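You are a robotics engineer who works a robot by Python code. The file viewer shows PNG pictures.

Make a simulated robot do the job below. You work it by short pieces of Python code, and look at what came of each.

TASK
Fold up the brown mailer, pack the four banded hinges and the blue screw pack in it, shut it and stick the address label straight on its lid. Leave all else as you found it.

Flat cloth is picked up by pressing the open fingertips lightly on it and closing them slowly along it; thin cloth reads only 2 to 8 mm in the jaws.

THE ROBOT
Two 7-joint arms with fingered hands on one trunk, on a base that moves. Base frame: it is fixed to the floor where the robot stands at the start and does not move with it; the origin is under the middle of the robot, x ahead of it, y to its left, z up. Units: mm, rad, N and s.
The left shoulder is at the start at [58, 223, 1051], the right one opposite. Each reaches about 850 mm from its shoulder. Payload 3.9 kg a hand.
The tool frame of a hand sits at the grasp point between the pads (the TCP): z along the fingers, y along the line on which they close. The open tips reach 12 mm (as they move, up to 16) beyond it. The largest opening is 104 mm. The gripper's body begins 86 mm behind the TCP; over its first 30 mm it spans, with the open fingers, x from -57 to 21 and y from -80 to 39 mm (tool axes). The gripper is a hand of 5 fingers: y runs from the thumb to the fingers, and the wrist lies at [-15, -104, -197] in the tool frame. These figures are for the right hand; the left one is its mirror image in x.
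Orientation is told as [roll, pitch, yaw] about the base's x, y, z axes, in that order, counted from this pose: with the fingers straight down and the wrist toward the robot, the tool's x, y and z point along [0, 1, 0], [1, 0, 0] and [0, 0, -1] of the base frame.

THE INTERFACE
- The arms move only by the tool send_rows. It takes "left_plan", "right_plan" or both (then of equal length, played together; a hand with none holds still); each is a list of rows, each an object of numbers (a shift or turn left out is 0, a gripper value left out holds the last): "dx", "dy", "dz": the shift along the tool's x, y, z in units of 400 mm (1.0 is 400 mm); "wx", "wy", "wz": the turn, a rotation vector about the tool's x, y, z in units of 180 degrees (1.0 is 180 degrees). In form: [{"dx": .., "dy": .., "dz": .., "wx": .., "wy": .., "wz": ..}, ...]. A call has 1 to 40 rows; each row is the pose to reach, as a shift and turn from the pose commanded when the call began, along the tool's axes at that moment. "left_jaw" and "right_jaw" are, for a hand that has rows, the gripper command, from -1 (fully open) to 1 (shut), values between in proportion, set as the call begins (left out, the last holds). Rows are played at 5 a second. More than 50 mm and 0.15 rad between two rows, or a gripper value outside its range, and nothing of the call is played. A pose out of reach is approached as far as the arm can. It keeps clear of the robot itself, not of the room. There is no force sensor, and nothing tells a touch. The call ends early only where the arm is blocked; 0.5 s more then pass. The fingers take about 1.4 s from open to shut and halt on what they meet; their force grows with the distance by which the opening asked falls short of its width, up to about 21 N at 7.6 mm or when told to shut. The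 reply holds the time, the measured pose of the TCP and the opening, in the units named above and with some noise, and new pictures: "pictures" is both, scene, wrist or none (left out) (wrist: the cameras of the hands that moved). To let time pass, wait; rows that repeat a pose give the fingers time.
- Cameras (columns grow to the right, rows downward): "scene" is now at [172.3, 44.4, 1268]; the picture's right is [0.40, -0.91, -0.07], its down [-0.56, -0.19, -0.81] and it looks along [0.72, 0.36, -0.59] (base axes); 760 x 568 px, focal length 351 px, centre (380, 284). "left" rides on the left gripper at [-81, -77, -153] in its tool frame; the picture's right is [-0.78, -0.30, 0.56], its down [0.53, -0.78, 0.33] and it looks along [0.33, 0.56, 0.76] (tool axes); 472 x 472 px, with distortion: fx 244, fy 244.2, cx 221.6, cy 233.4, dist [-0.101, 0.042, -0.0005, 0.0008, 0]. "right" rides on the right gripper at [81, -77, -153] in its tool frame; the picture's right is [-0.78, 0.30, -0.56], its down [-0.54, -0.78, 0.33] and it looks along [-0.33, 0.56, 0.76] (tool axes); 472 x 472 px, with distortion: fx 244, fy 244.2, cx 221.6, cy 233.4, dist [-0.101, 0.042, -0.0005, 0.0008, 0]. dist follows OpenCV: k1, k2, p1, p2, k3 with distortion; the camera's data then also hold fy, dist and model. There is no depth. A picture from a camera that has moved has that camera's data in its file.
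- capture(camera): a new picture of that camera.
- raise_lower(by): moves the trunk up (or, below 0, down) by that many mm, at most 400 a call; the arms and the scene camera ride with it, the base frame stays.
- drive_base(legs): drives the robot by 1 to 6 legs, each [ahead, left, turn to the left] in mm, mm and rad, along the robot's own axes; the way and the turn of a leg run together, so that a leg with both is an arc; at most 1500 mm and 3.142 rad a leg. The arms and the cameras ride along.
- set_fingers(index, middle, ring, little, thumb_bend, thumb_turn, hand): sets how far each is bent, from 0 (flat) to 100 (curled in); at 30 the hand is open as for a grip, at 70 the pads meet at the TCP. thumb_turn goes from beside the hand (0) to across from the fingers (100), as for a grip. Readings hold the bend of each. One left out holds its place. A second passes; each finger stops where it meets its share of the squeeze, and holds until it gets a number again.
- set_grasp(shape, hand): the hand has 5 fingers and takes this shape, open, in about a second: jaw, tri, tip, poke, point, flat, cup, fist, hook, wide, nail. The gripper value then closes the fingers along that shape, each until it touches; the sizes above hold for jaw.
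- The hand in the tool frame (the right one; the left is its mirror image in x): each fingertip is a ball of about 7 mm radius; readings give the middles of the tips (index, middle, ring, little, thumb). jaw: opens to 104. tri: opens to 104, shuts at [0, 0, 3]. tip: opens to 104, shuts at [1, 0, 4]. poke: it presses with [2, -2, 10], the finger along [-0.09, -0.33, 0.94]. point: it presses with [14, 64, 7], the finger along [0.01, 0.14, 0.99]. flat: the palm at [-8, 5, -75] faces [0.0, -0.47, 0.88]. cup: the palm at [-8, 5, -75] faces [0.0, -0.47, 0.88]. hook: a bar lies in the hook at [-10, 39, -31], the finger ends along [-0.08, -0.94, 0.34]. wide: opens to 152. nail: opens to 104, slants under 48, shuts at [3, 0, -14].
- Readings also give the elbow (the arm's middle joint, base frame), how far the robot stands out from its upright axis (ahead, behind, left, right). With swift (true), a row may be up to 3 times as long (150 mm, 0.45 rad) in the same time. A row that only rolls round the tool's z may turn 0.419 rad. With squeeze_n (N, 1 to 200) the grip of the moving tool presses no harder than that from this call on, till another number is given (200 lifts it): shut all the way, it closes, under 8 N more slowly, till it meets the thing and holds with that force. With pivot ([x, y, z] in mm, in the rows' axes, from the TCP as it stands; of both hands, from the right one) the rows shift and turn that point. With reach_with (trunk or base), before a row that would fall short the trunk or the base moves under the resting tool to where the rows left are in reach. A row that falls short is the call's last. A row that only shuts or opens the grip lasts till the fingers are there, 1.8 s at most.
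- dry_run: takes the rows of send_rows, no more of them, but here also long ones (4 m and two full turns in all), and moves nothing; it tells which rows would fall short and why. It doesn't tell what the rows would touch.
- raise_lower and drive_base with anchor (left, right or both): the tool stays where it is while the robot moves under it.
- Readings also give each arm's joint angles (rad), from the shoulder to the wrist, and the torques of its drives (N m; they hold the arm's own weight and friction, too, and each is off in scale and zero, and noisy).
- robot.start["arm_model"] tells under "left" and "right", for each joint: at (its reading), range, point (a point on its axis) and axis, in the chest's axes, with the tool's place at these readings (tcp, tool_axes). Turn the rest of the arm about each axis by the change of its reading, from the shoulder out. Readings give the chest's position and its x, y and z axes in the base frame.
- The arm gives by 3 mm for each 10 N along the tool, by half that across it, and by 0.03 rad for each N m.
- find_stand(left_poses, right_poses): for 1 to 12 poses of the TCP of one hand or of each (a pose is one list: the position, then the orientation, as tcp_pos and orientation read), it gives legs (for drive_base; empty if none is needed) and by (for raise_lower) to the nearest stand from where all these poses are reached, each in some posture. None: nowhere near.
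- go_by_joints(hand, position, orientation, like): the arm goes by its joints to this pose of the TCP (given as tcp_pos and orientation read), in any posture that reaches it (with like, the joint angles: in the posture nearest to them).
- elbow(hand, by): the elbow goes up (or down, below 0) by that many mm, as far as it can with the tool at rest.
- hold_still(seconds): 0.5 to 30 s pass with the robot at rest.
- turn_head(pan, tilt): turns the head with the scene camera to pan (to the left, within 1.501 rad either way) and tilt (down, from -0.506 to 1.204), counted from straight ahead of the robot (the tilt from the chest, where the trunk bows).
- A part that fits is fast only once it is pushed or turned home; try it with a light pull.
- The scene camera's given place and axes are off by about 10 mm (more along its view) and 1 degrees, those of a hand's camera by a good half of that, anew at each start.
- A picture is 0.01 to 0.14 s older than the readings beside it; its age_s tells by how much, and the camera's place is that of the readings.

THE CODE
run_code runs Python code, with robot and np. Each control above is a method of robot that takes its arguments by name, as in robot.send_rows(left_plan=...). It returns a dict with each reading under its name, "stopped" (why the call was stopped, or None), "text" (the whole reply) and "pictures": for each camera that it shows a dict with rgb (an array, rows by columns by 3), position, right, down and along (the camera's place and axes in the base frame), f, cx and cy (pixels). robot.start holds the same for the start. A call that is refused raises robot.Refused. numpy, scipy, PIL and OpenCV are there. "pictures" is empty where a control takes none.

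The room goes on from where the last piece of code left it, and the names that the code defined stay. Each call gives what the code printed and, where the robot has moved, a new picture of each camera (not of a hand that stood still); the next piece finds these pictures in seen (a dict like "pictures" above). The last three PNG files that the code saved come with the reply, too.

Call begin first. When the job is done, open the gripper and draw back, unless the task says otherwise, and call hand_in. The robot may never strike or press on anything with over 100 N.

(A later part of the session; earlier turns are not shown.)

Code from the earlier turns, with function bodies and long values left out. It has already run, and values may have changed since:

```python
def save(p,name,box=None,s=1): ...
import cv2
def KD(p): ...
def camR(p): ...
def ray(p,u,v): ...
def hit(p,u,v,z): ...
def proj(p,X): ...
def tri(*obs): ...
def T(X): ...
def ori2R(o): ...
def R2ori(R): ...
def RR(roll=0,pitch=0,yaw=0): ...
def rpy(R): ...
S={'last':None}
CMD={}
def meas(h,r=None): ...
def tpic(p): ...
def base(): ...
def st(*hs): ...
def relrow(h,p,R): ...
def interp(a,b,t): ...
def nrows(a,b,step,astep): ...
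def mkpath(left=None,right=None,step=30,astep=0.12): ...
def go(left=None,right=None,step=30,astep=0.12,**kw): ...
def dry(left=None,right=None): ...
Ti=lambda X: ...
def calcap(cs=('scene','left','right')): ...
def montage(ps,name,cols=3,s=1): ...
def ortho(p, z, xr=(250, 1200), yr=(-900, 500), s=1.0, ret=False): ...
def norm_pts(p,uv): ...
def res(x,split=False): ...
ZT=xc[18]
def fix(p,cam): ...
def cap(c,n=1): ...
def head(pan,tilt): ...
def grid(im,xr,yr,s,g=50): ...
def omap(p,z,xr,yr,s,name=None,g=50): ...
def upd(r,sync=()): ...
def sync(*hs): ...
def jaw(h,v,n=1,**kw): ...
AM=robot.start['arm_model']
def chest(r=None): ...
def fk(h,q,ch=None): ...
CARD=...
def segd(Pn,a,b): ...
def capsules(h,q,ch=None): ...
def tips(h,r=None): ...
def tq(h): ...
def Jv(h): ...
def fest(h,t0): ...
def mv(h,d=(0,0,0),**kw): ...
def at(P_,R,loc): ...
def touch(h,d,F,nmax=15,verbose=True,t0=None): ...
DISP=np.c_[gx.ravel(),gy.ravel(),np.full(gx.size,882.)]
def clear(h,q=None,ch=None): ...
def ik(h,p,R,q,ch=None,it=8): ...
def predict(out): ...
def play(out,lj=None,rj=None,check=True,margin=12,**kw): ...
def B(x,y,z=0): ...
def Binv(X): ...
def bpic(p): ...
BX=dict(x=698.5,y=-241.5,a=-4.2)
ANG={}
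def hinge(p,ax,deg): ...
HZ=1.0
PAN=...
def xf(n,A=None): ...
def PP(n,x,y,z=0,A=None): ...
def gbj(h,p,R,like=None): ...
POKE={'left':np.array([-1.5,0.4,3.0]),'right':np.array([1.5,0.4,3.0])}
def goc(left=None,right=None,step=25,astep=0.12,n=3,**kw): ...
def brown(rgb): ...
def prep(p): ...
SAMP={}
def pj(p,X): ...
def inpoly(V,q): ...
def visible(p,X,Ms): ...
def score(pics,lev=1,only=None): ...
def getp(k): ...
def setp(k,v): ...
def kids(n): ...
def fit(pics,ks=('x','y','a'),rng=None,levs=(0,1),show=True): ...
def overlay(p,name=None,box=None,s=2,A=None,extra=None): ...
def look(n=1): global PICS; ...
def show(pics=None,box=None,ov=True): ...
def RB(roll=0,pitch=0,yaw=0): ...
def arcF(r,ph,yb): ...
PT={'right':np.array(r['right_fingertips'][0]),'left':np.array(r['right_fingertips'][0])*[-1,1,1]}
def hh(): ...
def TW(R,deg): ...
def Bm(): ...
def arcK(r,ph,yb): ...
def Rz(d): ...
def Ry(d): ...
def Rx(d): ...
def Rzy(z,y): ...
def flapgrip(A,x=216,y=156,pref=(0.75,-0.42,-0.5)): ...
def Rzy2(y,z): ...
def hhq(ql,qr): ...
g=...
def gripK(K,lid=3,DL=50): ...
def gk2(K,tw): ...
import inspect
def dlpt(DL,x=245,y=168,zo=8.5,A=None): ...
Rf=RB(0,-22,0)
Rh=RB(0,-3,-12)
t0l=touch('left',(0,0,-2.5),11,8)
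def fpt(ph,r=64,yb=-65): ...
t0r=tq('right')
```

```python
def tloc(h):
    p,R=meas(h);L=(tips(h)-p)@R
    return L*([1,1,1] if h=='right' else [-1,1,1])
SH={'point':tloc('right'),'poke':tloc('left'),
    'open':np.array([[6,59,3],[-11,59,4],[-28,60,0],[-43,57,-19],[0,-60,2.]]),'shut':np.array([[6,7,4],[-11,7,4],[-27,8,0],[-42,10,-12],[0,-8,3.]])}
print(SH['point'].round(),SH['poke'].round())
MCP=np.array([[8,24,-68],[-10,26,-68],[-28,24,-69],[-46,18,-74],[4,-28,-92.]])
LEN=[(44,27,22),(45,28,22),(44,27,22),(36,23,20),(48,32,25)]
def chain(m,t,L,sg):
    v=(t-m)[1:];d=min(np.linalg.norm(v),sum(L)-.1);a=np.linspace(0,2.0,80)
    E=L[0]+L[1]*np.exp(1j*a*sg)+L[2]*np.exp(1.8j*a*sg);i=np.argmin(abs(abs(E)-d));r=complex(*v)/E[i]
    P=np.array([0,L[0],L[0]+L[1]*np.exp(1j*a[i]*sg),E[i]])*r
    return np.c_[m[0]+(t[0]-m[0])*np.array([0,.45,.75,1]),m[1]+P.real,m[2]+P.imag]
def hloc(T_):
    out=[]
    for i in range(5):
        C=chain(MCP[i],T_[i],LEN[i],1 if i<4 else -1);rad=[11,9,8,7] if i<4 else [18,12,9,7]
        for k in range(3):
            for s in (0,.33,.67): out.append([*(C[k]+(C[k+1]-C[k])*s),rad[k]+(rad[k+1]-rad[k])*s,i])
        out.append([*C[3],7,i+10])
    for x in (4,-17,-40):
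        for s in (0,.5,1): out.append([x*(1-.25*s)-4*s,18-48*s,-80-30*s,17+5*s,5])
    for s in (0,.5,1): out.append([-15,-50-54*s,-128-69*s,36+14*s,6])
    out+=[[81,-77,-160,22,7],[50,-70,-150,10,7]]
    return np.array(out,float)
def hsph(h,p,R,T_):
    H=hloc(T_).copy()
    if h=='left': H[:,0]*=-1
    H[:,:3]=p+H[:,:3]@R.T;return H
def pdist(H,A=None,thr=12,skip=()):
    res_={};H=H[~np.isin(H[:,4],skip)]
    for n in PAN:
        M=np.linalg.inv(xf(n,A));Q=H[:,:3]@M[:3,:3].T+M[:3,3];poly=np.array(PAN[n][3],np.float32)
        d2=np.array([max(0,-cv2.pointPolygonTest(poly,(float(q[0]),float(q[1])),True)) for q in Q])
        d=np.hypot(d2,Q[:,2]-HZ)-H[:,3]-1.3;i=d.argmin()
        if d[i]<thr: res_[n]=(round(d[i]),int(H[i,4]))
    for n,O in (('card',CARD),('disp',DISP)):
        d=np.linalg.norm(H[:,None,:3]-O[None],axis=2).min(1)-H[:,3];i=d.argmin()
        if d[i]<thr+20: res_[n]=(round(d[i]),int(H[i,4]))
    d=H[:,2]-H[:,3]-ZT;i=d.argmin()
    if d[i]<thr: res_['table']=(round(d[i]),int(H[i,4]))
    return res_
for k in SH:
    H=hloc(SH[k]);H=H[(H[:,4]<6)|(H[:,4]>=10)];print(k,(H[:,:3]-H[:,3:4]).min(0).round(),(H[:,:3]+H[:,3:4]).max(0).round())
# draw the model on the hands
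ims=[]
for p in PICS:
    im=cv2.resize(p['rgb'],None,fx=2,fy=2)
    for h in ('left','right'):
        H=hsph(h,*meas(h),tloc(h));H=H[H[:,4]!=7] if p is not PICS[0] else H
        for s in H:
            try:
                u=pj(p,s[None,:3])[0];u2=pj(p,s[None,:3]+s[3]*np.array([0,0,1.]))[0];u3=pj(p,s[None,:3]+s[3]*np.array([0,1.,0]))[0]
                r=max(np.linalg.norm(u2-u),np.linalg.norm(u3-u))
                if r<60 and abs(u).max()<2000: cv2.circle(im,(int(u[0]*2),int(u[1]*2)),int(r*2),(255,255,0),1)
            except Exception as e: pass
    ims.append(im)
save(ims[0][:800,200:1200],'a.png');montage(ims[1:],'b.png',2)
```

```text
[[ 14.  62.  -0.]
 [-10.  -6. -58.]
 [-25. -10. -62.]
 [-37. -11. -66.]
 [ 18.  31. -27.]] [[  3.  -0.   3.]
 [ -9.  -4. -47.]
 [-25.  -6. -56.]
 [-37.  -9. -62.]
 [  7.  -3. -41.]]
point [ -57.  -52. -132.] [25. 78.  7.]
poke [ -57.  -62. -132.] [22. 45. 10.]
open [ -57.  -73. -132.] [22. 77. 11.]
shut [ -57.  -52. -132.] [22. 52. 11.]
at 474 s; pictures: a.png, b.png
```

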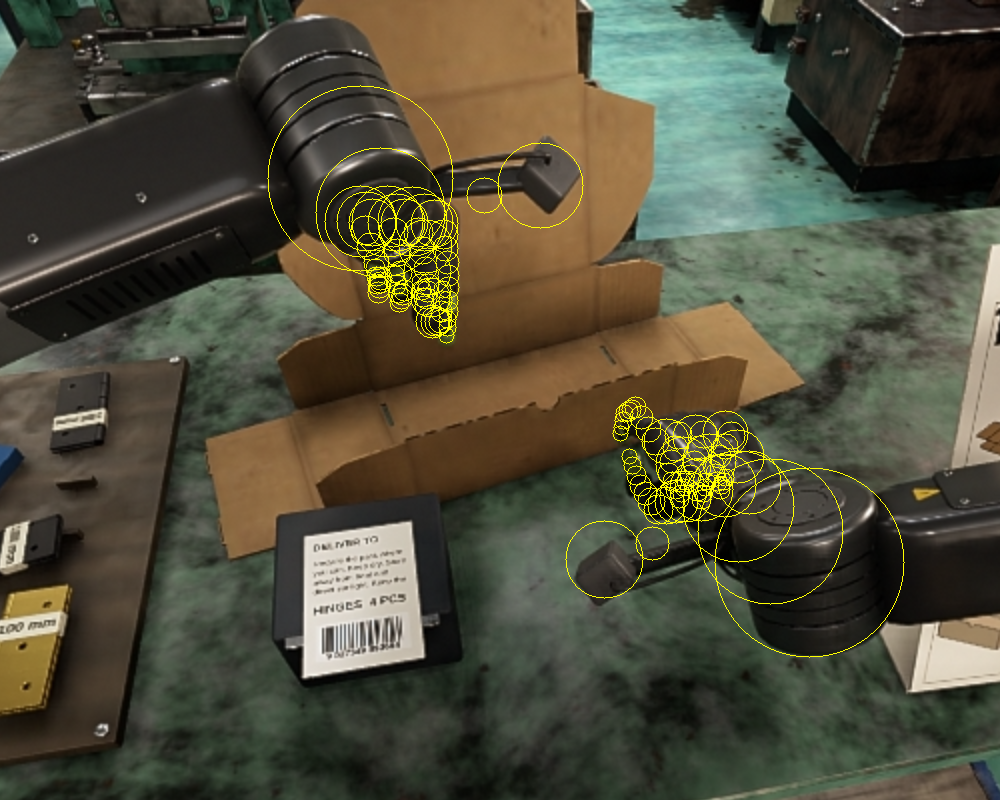

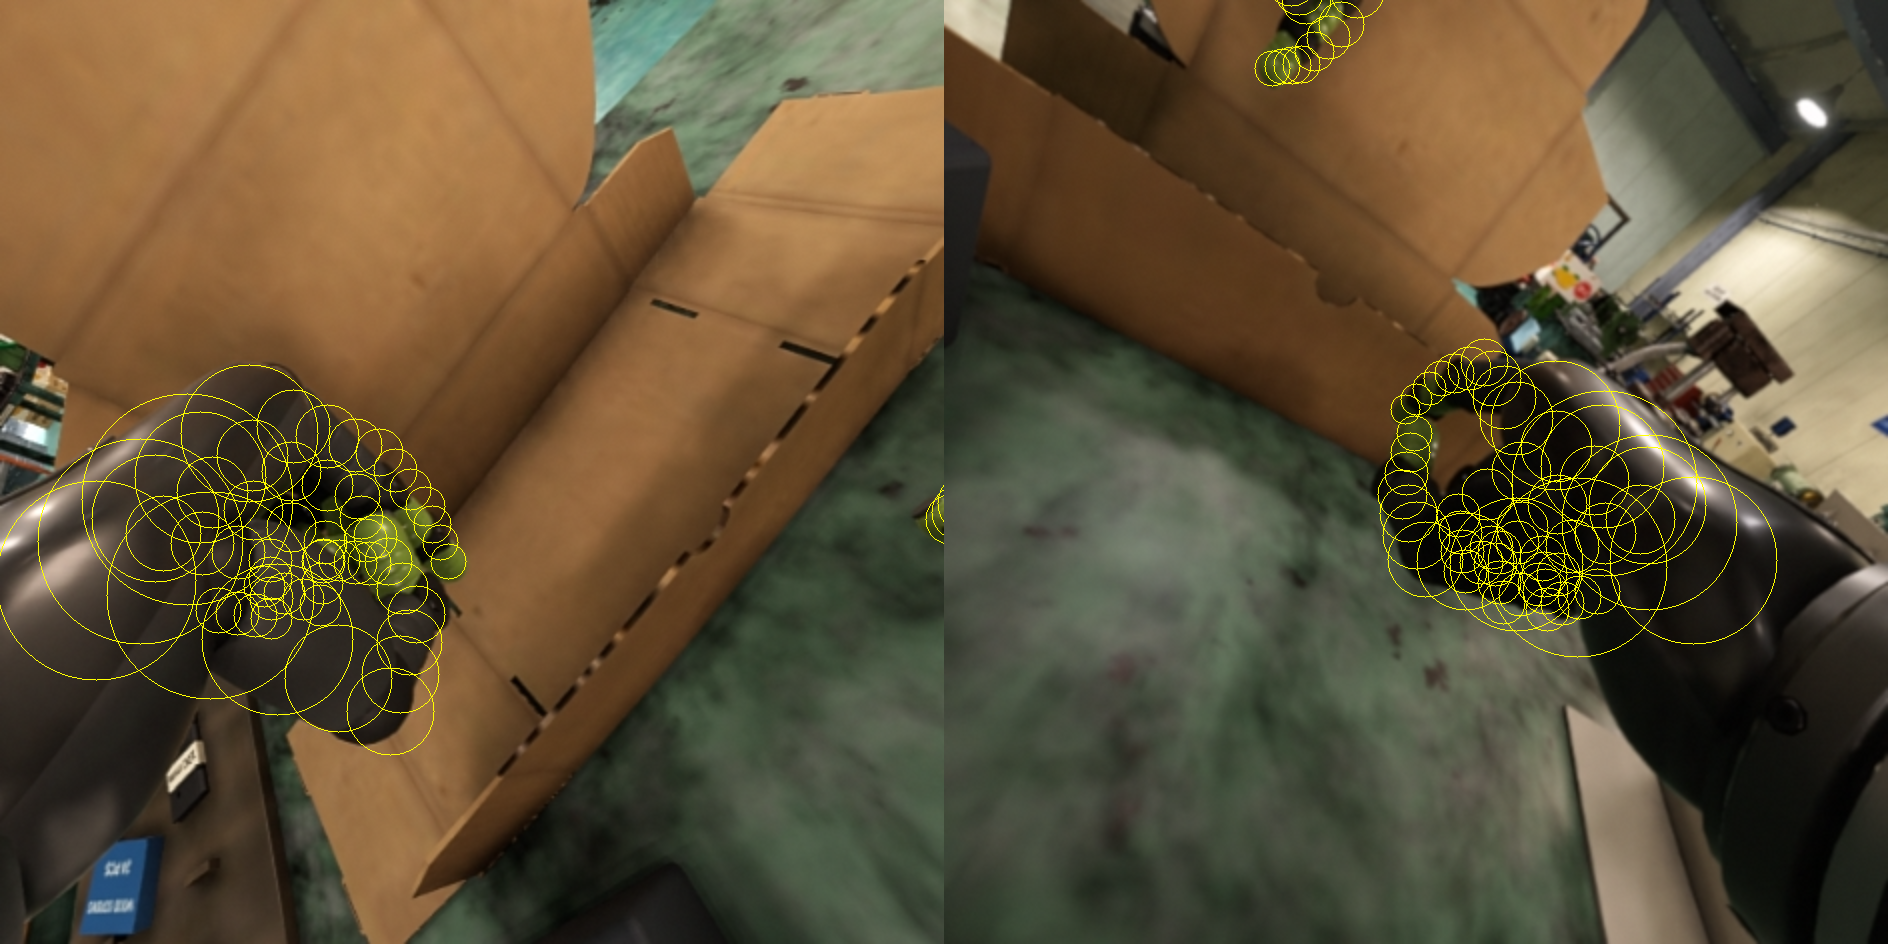

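```python
LEN=[(41,24,19),(42,25,19),(41,24,19),(34,21,18),(44,30,23)]
for k in SH:
    H=hloc(SH[k]);H=H[(H[:,4]<6)|(H[:,4]>=10)];print(k,(H[:,:3]-H[:,3:4]).min(0).round(),(H[:,:3]+H[:,3:4]).max(0).round())
import copy
def ev(h,pose,shape,A=None,q=None,skip=(),thr=10,lab=''):
    q=S['last'][h+'_joint angles'] if q is None else q
    q,e=ik(h,*pose,q,it=40);T_=SH[shape] if isinstance(shape,str) else shape
    print(lab,h,pose[0].round(),'e%.3f'%e,np.round(q,1),clear(h,q),pdist(hsph(h,*pose,T_),A,thr,skip));return q
def blankpts(A=None):
    return np.concatenate([SAMP[n][0]@xf(n,A)[:3,:3].T+xf(n,A)[:3,3] for n in PAN])
def boxclear(A=None):
    X=blankpts(A);d=lambda x0,x1,y0,y1:np.hypot(np.maximum(0,np.maximum(x0-X[:,0],X[:,0]-x1)),np.maximum(0,np.maximum(y0-X[:,1],X[:,1]-y1))).min()
    return dict(card=round(d(300,514,-870,-441)),disp=round(d(378,523,-120,2)),tray=round(d(393,825,120,392)),xmax=round(X[:,0].max()))
def earpt(n,ang,r=62,z=48,zo=-8.5,A=None):
    sx=-1 if n[1]=='F' else 1;sy=1 if n[2]=='L' else -1
    return PP(n,sx*(81.5+z),sy*(123+r),zo,dict(A or ANG,**{n:ang}))
def gripF(yb=40,z=54,yaw=0,pitch=0): return (PP('F',-81.5-z,yb,0),RB(0,pitch,yaw))
BX0=dict(BX)
WAY=[(677.5,-200.4,12.1),(705,-192,5),(712,-190,-15),(712,-190,-35),(705,-192,-55),(690,-195,-72)]
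q=None
for w in WAY:
    BX.update(x=w[0],y=w[1],a=w[2]);print(boxclear());q=ev('left',gripF(),'shut',q=q,skip=(0,1,2,3,4,10,11,12,13,14))
ql=q;q=None
for ang,yw in ((-8,70),(45,75),(90,80),(135,90)):
    q=ev('right',at(earpt('eFR',ang),RB(0,-35,yw),POKE['right']),'poke',dict(ANG,eFR=ang),q,(10,),lab='eFR%d'%ang);print('   hh',hhq(ql,q))
for ang,yw in ((-8,90),(45,85),(90,80),(135,75)):
    q=ev('right',at(earpt('eKR',ang),RB(0,-35,yw),POKE['right']),'poke',dict(ANG,eFR=90,eKR=ang),q,(10,),lab='eKR%d'%ang);print('   hh',hhq(ql,q))
for s,pt in ((8,-55),(30,-45),(60,-35),(90,-30)):
    A=dict(ANG,eFR=90,eKR=90,SR=s)
    q=ev('right',at(PP('IR',0,-250,-8.5,A),RB(0,pt,85),SH['point'][0]),'point',A,q,(10,),lab='S%d'%s);print('   hh',hhq(ql,q))
A=dict(ANG,eFR=90,eKR=90,SR=90,TR=90,IR=90)
q=ev('right',(B(-10,-122,40),RB(0,0,90)),'shut',A,q,lab='pinch');print('   hh',hhq(ql,q))
BX.update(BX0)
```

```text
point [ -57.  -52. -132.] [25. 72.  7.]
poke [ -57.  -59. -132.] [22. 37. 10.]
open [ -57.  -67. -132.] [22. 71. 11.]
shut [ -57.  -52. -132.] [22. 45. 11.]
{'card': 127, 'disp': 30, 'tray': 26, 'xmax': 828}
 left [ 591. -178.  853.] e0.000 [ 1.6  0.3 -1.5  1.5  0.8 -1.7  1.6] [152  53  98] {}
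{'card': 133, 'disp': 82, 'tray': 21, 'xmax': 846}
 left [ 622. -159.  853.] e0.000 [ 1.6  0.3 -1.5  1.5  0.8 -1.5  1.4] [184  69  98] {}
{'card': 51, 'disp': 119, 'tray': 15, 'xmax': 866}
 left [ 645. -131.  853.] e0.000 [ 1.6  0.5 -1.5  1.5  0.9 -1.2  1. ] [240  86  98] {}
{'card': 33, 'disp': 113, 'tray': 34, 'xmax': 936}
 left [ 669. -111.  853.] e0.000 [ 1.6  0.6 -1.5  1.4  1.2 -1.   0.5] [299 103  98] {}
{'card': 25, 'disp': 82, 'tray': 110, 'xmax': 981}
 left [ 692. -104.  853.] e0.000 [ 1.6  0.5 -1.4  1.1  1.5 -1.  -0.2] [352 110  98] {}
{'card': 86, 'disp': 40, 'tray': 177, 'xmax': 984}
 left [ 703. -107.  853.] e0.000 [ 1.6  0.4 -1.3  0.8  1.7 -1.1 -0.7] [386 120  98] {}
eFR-8 right [ 484. -161.  850.] e0.001 [ 1.7  0.2 -2.   2.2  0.1 -1.7  2. ] [63 27 79] {'eFR': (1, 0), 'disp': (20, 4)}
   hh 153
eFR45 right [ 511. -210.  849.] e0.000 [ 1.8  0.4 -2.1  2.2  0.  -1.4  2. ] [66 27 78] {'eFR': (-5, 0)}
   hh 168
eFR90 right [ 558. -220.  848.] e0.000 [ 1.8  0.5 -2.1  2.  -0.  -1.1  1.9] [58 34 77] {'eFR': (-9, 0)}
   hh 156
eFR135 right [ 598. -195.  848.] e0.000 [ 1.8  0.4 -2.1  1.8 -0.1 -0.8  1.9] [41 37 77] {'eFR': (-9, 0)}
   hh 123
eKR-8 right [ 547. -353.  847.] e0.000 [ 1.8  0.9 -2.2  2.  -0.3 -0.5  2. ] [-25 180  76] {'eKR': (-7, 0), 'card': (-13, 6)}
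   hh 273
eKR45 right [ 539. -298.  854.] e0.000 [ 1.9  0.8 -2.2  2.1 -0.2 -0.8  1.9] [ 45 115  83] {'eKR': (-9, 0)}
   hh 230
eKR90 right [ 571. -262.  857.] e0.000 [ 1.8  0.6 -2.1  2.  -0.  -1.   2. ] [51 72 86] {'eKR': (-9, 0)}
   hh 184
eKR135 right [ 619. -259.  856.] e0.000 [ 1.8  0.5 -2.1  1.8  0.1 -1.   2. ] [38 58 84] {'lid': (7, 3), 'eKR': (-4, 0), 'DR': (8, 3)}
   hh 145
S8 right [ 421. -294.  757.] e0.001 [ 1.4  0.8 -2.4  2.1 -1.1 -1.4  2.2] [ 63 180 -41] {'IR': (-8, 0), 'table': (-63, 6)}
   hh 345
S30 right [ 425. -292.  810.] e0.000 [ 1.6  0.9 -2.3  2.3 -0.7 -1.2  2.1] [ 74 157  18] {'IR': (-7, 0)}
   hh 308
S60 right [ 458. -280.  867.] e0.000 [ 1.9  0.8 -2.2  2.4 -0.2 -1.1  1.9] [ 88 130  96] {'IR': (-1, 0)}
   hh 251
S90 right [ 514. -262.  893.] e0.002 [ 2.   0.7 -2.2  2.2  0.1 -0.9  1.9] [ 92 116 126] {'IR': (3, 0)}
   hh 196
pinch right [ 571. -223.  838.] e0.000 [ 2.3  0.1 -2.5  1.6  1.4 -0.3  1.2] [97 92 82] {'eFR': (-1, 14), 'eKR': (1, 12), 'SR': (-3, 14), 'TR': (3, 4), 'IR': (-4, 10)}
   hh 116
at 474 s; pictures: none, as the robot has not moved
```

```python
goc(right=[(CMD['right'][0]+[-30,0,60],None),([410,-275,960],None)])
goc(left=(CMD['left'][0]+[-30,-15,15],None))
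upd(robot.set_grasp(shape='jaw',hand='left'),('left',))
g=gripF(30,52)
go(left=(g[0]+[0,0,60],g[1]),lj=0.1)
jaw('left',0.1,2)
look();fit(PICS,('x','y','a','F'))
g=gripF(30,52)
print(pdist(hsph('left',*g,tloc('left'))))
goc(left=[(g[0]+[0,0,40],g[1]),g],step=20)
st('left');print(Binv(meas('left')[0]))
print(jaw('left',1,4,squeeze_n=200))
look();fit(PICS,('x','y','a','F'));show();print(tloc('left'))
```

```text
NOT MOVED: right hand would fall short: row 1 (row 1: joint 4 at its end (1 is at the shoulder); short by 12.0 mm and 0.0 rad; the last pose is in reach with the trunk moved by 50.0 mm; with reach_with the robot looks for a place from which the rows are in reach)
right fingertips at the last pose, as now bent (base frame): [[520.0, 126.0, 981.0], [474.0, 50.0, 1009.0], [482.0, 36.0, 1012.0], [489.0, 26.0, 1016.0], [489.0, 102.0, 995.0]]
Traceback (most recent call last):
  File "code81", line 2, in <module>
    goc(right=[(CMD['right'][0]+[-30,0,60],None),([410,-275,960],None)])
    ~~~^^^^^^^^^^^^^^^^^^^^^^^^^^^^^^^^^^^^^^^^^^^^^^^^^^^^^^^^^^^^^^^^^
  File "code34", line 5, in goc
    play({h:out[h][i:i+n] for h in out},**kw)
    ~~~~^^^^^^^^^^^^^^^^^^^^^^^^^^^^^^^^^^^^^
  File "code26", line 25, in play
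    _play(out,lj,rj,check,**kw)
    ~~~~~^^^^^^^^^^^^^^^^^^^^^^
  File "code15", line 19, in play
    print('NOT MOVED:',t[:700]); raise RuntimeError('reach')
                                 ^^^^^^^^^^^^^^^^^^^^^^^^^^^
RuntimeError: reach
at 476 s; pictures: scene, right
```

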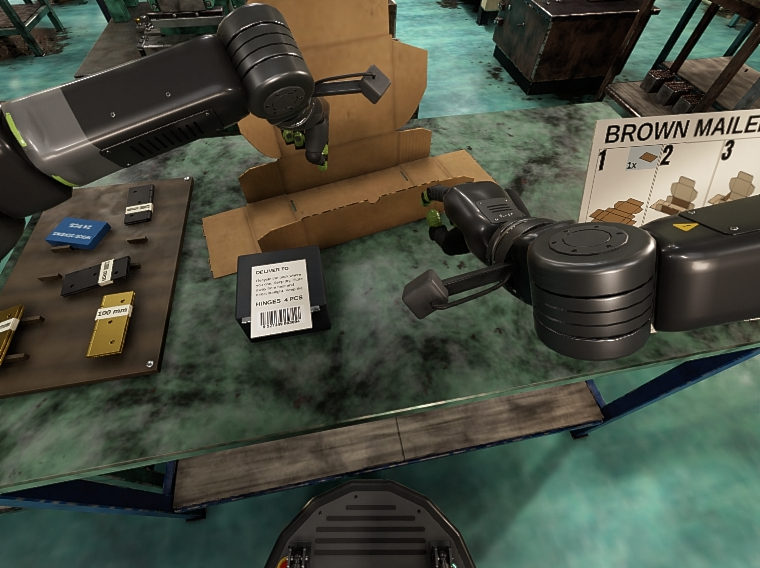

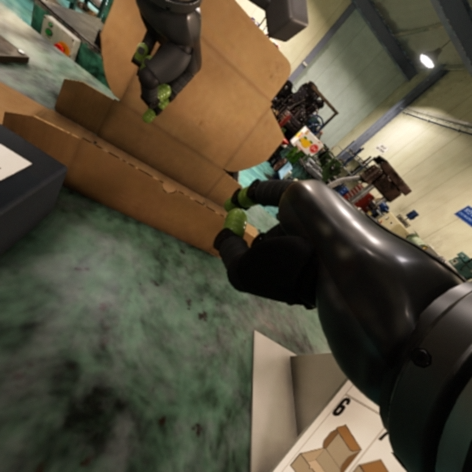

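```python
st('right')
goc(left=(CMD['left'][0]+[-30,-15,15],None))
upd(robot.set_grasp(shape='jaw',hand='left'),('left',))
g=gripF(30,52)
go(left=(g[0]+[0,0,60],g[1]),lj=0.1)
jaw('left',0.1,2)
look();fit(PICS,('x','y','a','F'))
g=gripF(30,52)
print(pdist(hsph('left',*g,tloc('left'))),hh())
goc(left=[(g[0]+[0,0,40],g[1]),g],step=20)
st('left');print(Binv(meas('left')[0]))
print(jaw('left',1,4,squeeze_n=200))
look();fit(PICS,('x','y','a','F'));show();print(tloc('left'))
```

```text
right: p=[ 425.3 -279.2  944.5] rpy=[  0.2 -22.    0.6] err=[-0.6 -1.2 -1.9] rot=[ 0.2  0.  -0.3] w=95.9 elbow=[ 198. -581. 1171.]
    q [2.152, 0.773, -1.962, 2.498, 0.632, -1.312, 1.761] bend [29.0, 100.0, 100.0, 100.0, 98.0, 87.0]
  t 476.2 base (array([ 10.801, -98.08 ]), -0.19499999999999995) chest [  24. -101. 1078.] [-197.0, 194.0]
{'x': 679.1, 'y': -200.4, 'a': 12.3, 'F': 91.9} 487.0
{} 70
left: p=[ 595.4 -188.6  853.7] rpy=[ 0.1 -0.2 12.5] err=[ 0.6 -0.6  2.3] rot=[ 0.1 -0.1  0.2] w=46.8 elbow=[ 430.   99. 1045.]
    q [1.606, 0.218, -1.513, 1.47, 0.822, -1.642, 1.621] bend [52.0, 52.0, 52.0, 52.0, 52.0, 100.0]
  t 482.4 base (array([ 10.801, -98.08 ]), -0.19499999999999995) chest [  21. -102. 1082.] [-197.0, 194.0]
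[-79.305  29.29   55.256]
0.1
{'x': 679.0, 'y': -188.9, 'a': 18.6, 'F': 67.9} 400.4
[[  5.8   4.    4.1]
 [-11.8   2.6   2.8]
 [-26.9   1.8  -0.3]
 [-41.7   0.4 -13.1]
 [  0.8  -6.9   3.1]]
at 485 s; pictures: scene, left, a.png, b.png
```

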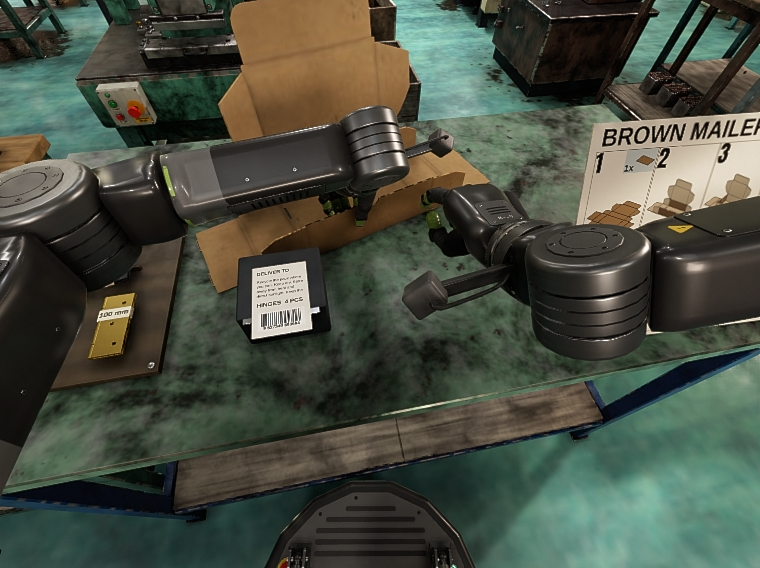

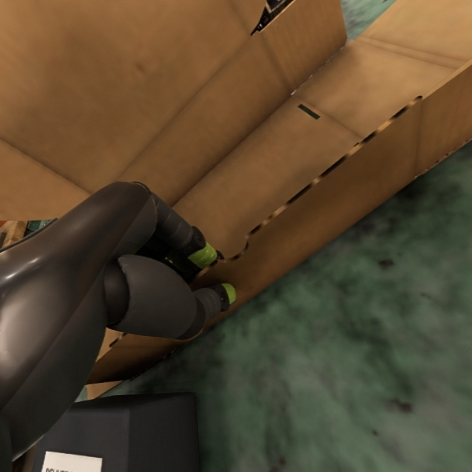

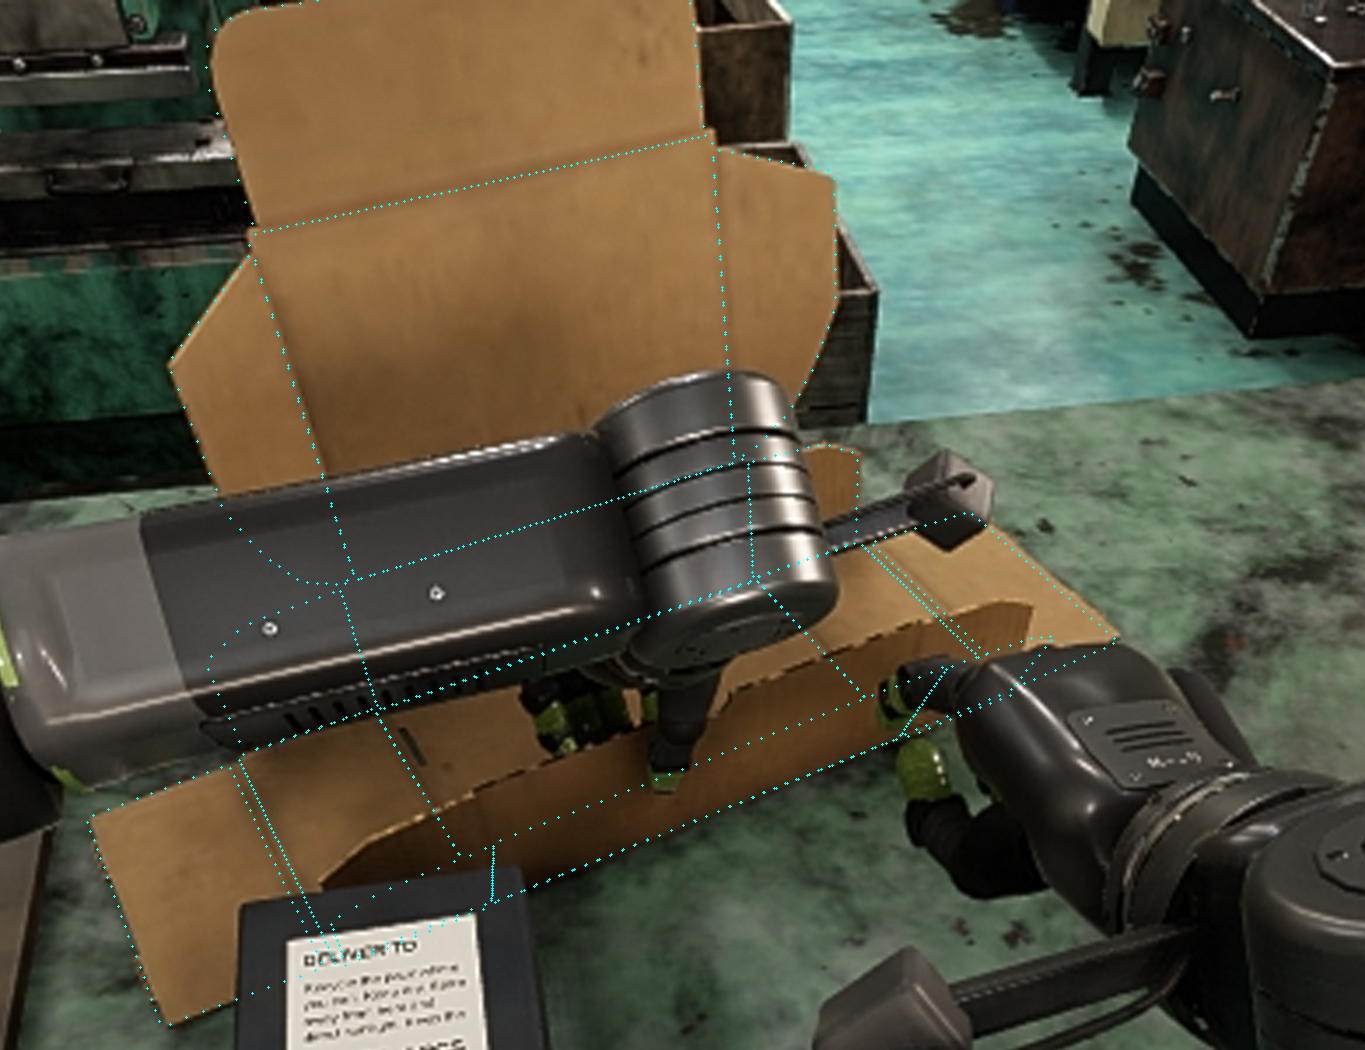

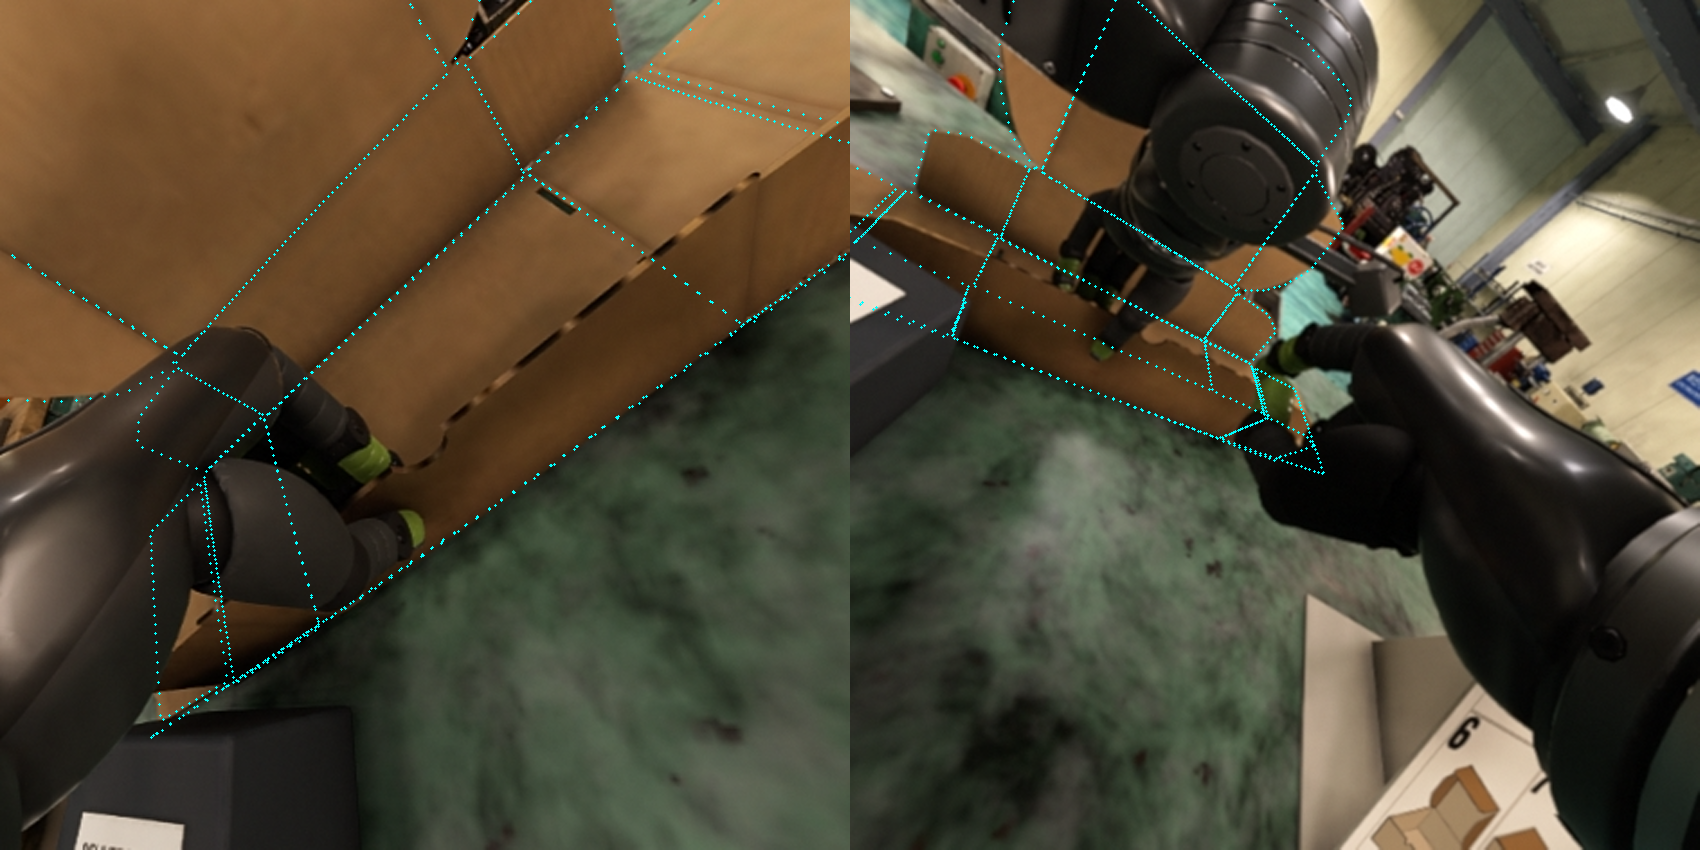

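```python
fit(PICS,('x','y','a','F'),{'F':(85,100)})
def rel(h):
    p,R=CMD[h];c,Rb=Bm();return (Rb.T@(p-c),Rb.T@R)
def boxto(h,x,y,a,dz=0,rl=None):
    rl=rl or rel(h);Rb=Rz(a);return (np.array([x,y,ZT+dz])+Rb@rl[0],Rb@rl[1])
print(Rz(10).round(2))
RL=rel('left');t0l=tq('left')
for w in [(705,-192,10),(712,-190,-12)]:
    goc(left=boxto('left',*w,dz=1,rl=RL),step=12,astep=0.06,n=8);BX.update(x=w[0],y=w[1],a=w[2])
    look();fit(PICS,('x','y','a','F'),{'a':(w[2]-3,w[2]+15)});print(boxclear(),fest('left',t0l).round(1),hh())
show()
```

```text
{'x': 680.2, 'y': -191.2, 'a': 19.1, 'F': 89.0} 425.4
[[ 0.98 -0.17  0.  ]
 [ 0.17  0.98  0.  ]
 [ 0.    0.    1.  ]]
{'x': 704.3, 'y': -189.2, 'a': 11.7, 'F': 91.5} 472.4
{'card': 155, 'disp': 60, 'tray': 14, 'xmax': 855} [-0.8  1.  -0.6] 80
{'x': 713.0, 'y': -183.8, 'a': -9.0, 'F': 91.8} 498.9
{'card': 80, 'disp': 116, 'tray': 10, 'xmax': 860} [ 0.9  1.5 -1.4] 100
at 488 s; pictures: scene, left, a.png, b.png
```

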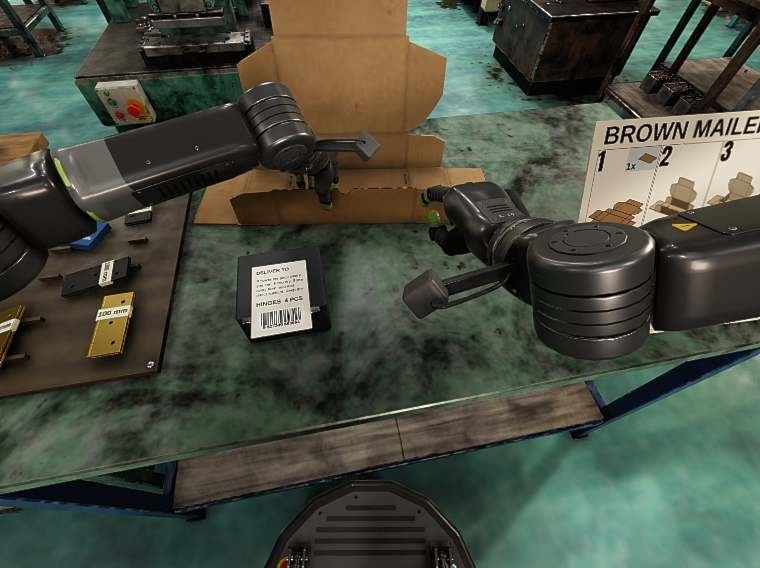

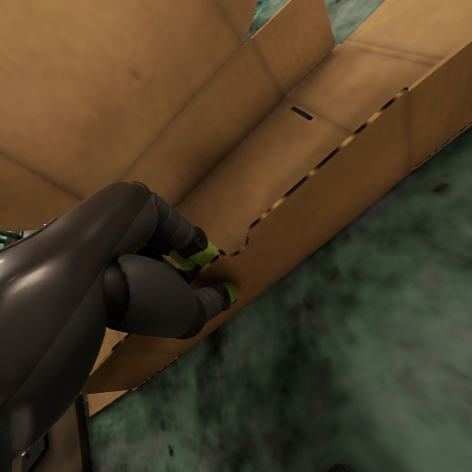

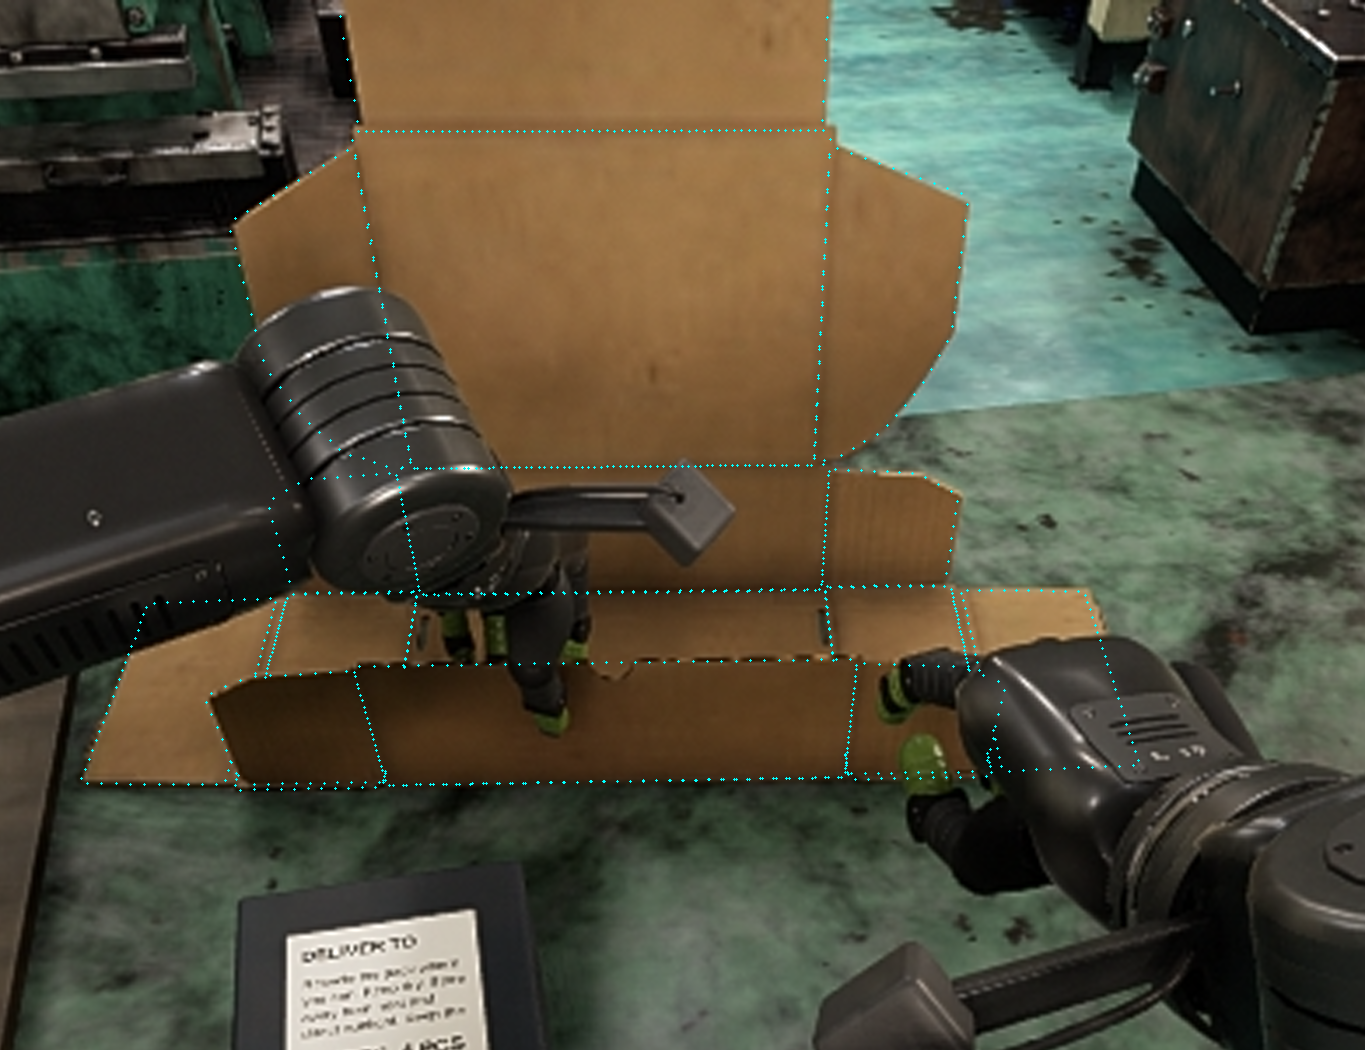

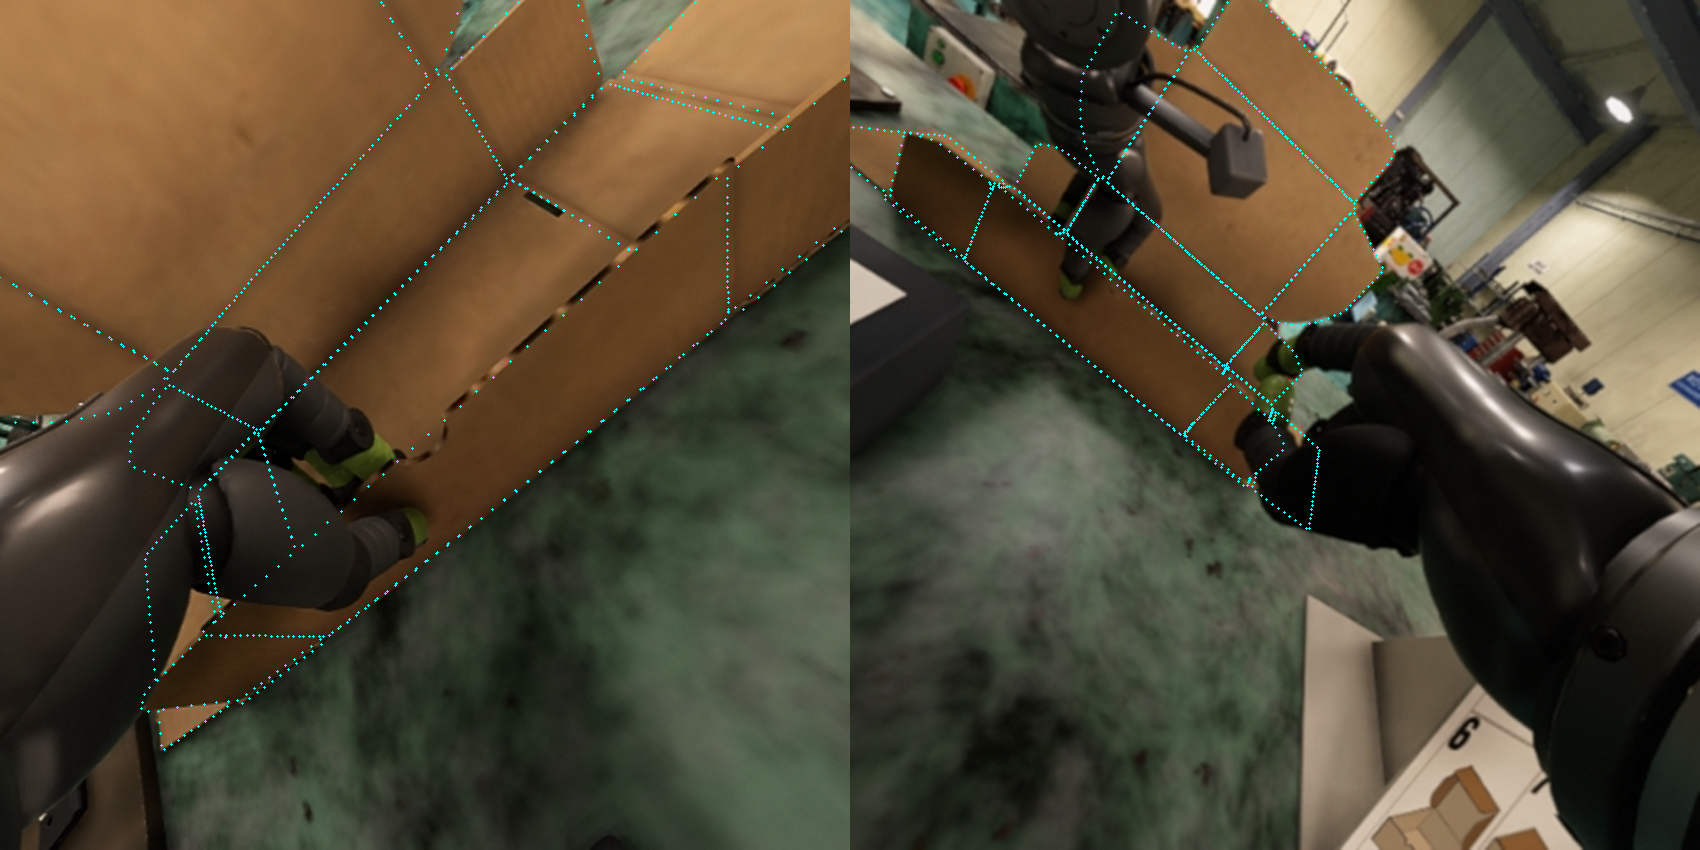

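```python
RL=rel('left')
for w in [(713,-189,-32),(707,-192,-52),(690,-198,-74)]:
    goc(left=boxto('left',*w,dz=0,rl=RL),step=12,astep=0.06,n=8);BX.update(x=w[0],y=w[1],a=w[2])
    look();fit(PICS,('x','y','a','F'),{'a':(w[2]-3,w[2]+9)});print(boxclear(),fest('left',t0l).round(1),hh(),clear('left'))
fit(PICS,('x','y','a','F','K','lid'))
show();st('left')
```

```text
{'x': 714.9, 'y': -187.8, 'a': -30.0, 'F': 91.6} 502.5
{'card': 34, 'disp': 119, 'tray': 24, 'xmax': 922} [-1.4  4.6  0.4] 153 [297 101  99]
{'x': 707.2, 'y': -192.9, 'a': -49.7, 'F': 91.6} 551.1
{'card': 22, 'disp': 93, 'tray': 87, 'xmax': 972} [ 0.4  4.4 -1.6] 207 [351 106  97]
{'x': 692.3, 'y': -197.2, 'a': -71.5, 'F': 92.5} 581.5
{'card': 82, 'disp': 44, 'tray': 178, 'xmax': 987} [ 1.   4.  -3.3] 259 [389 120  99]
{'x': 692.3, 'y': -197.6, 'a': -71.5, 'F': 92.4, 'K': 82.9, 'lid': -1.9} 582.4
left: p=[ 697.5 -115.3  854.3] rpy=[  0.3  -0.1 -83.5] err=[ 1.3 -0.2  1.9] rot=[-0.  -0.3  0.4] w=0.1 elbow=[ 425.  129. 1037.]
    q [1.567, 0.302, -1.239, 0.677, 1.789, -1.257, -0.993] bend [69.0, 71.0, 72.0, 72.0, 69.0, 100.0]
  t 494.1 base (array([ 10.801, -98.08 ]), -0.19499999999999995) chest [  24. -103. 1080.] [-197.0, 194.0]
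at 494 s; pictures: scene, left, a.png, b.png
```

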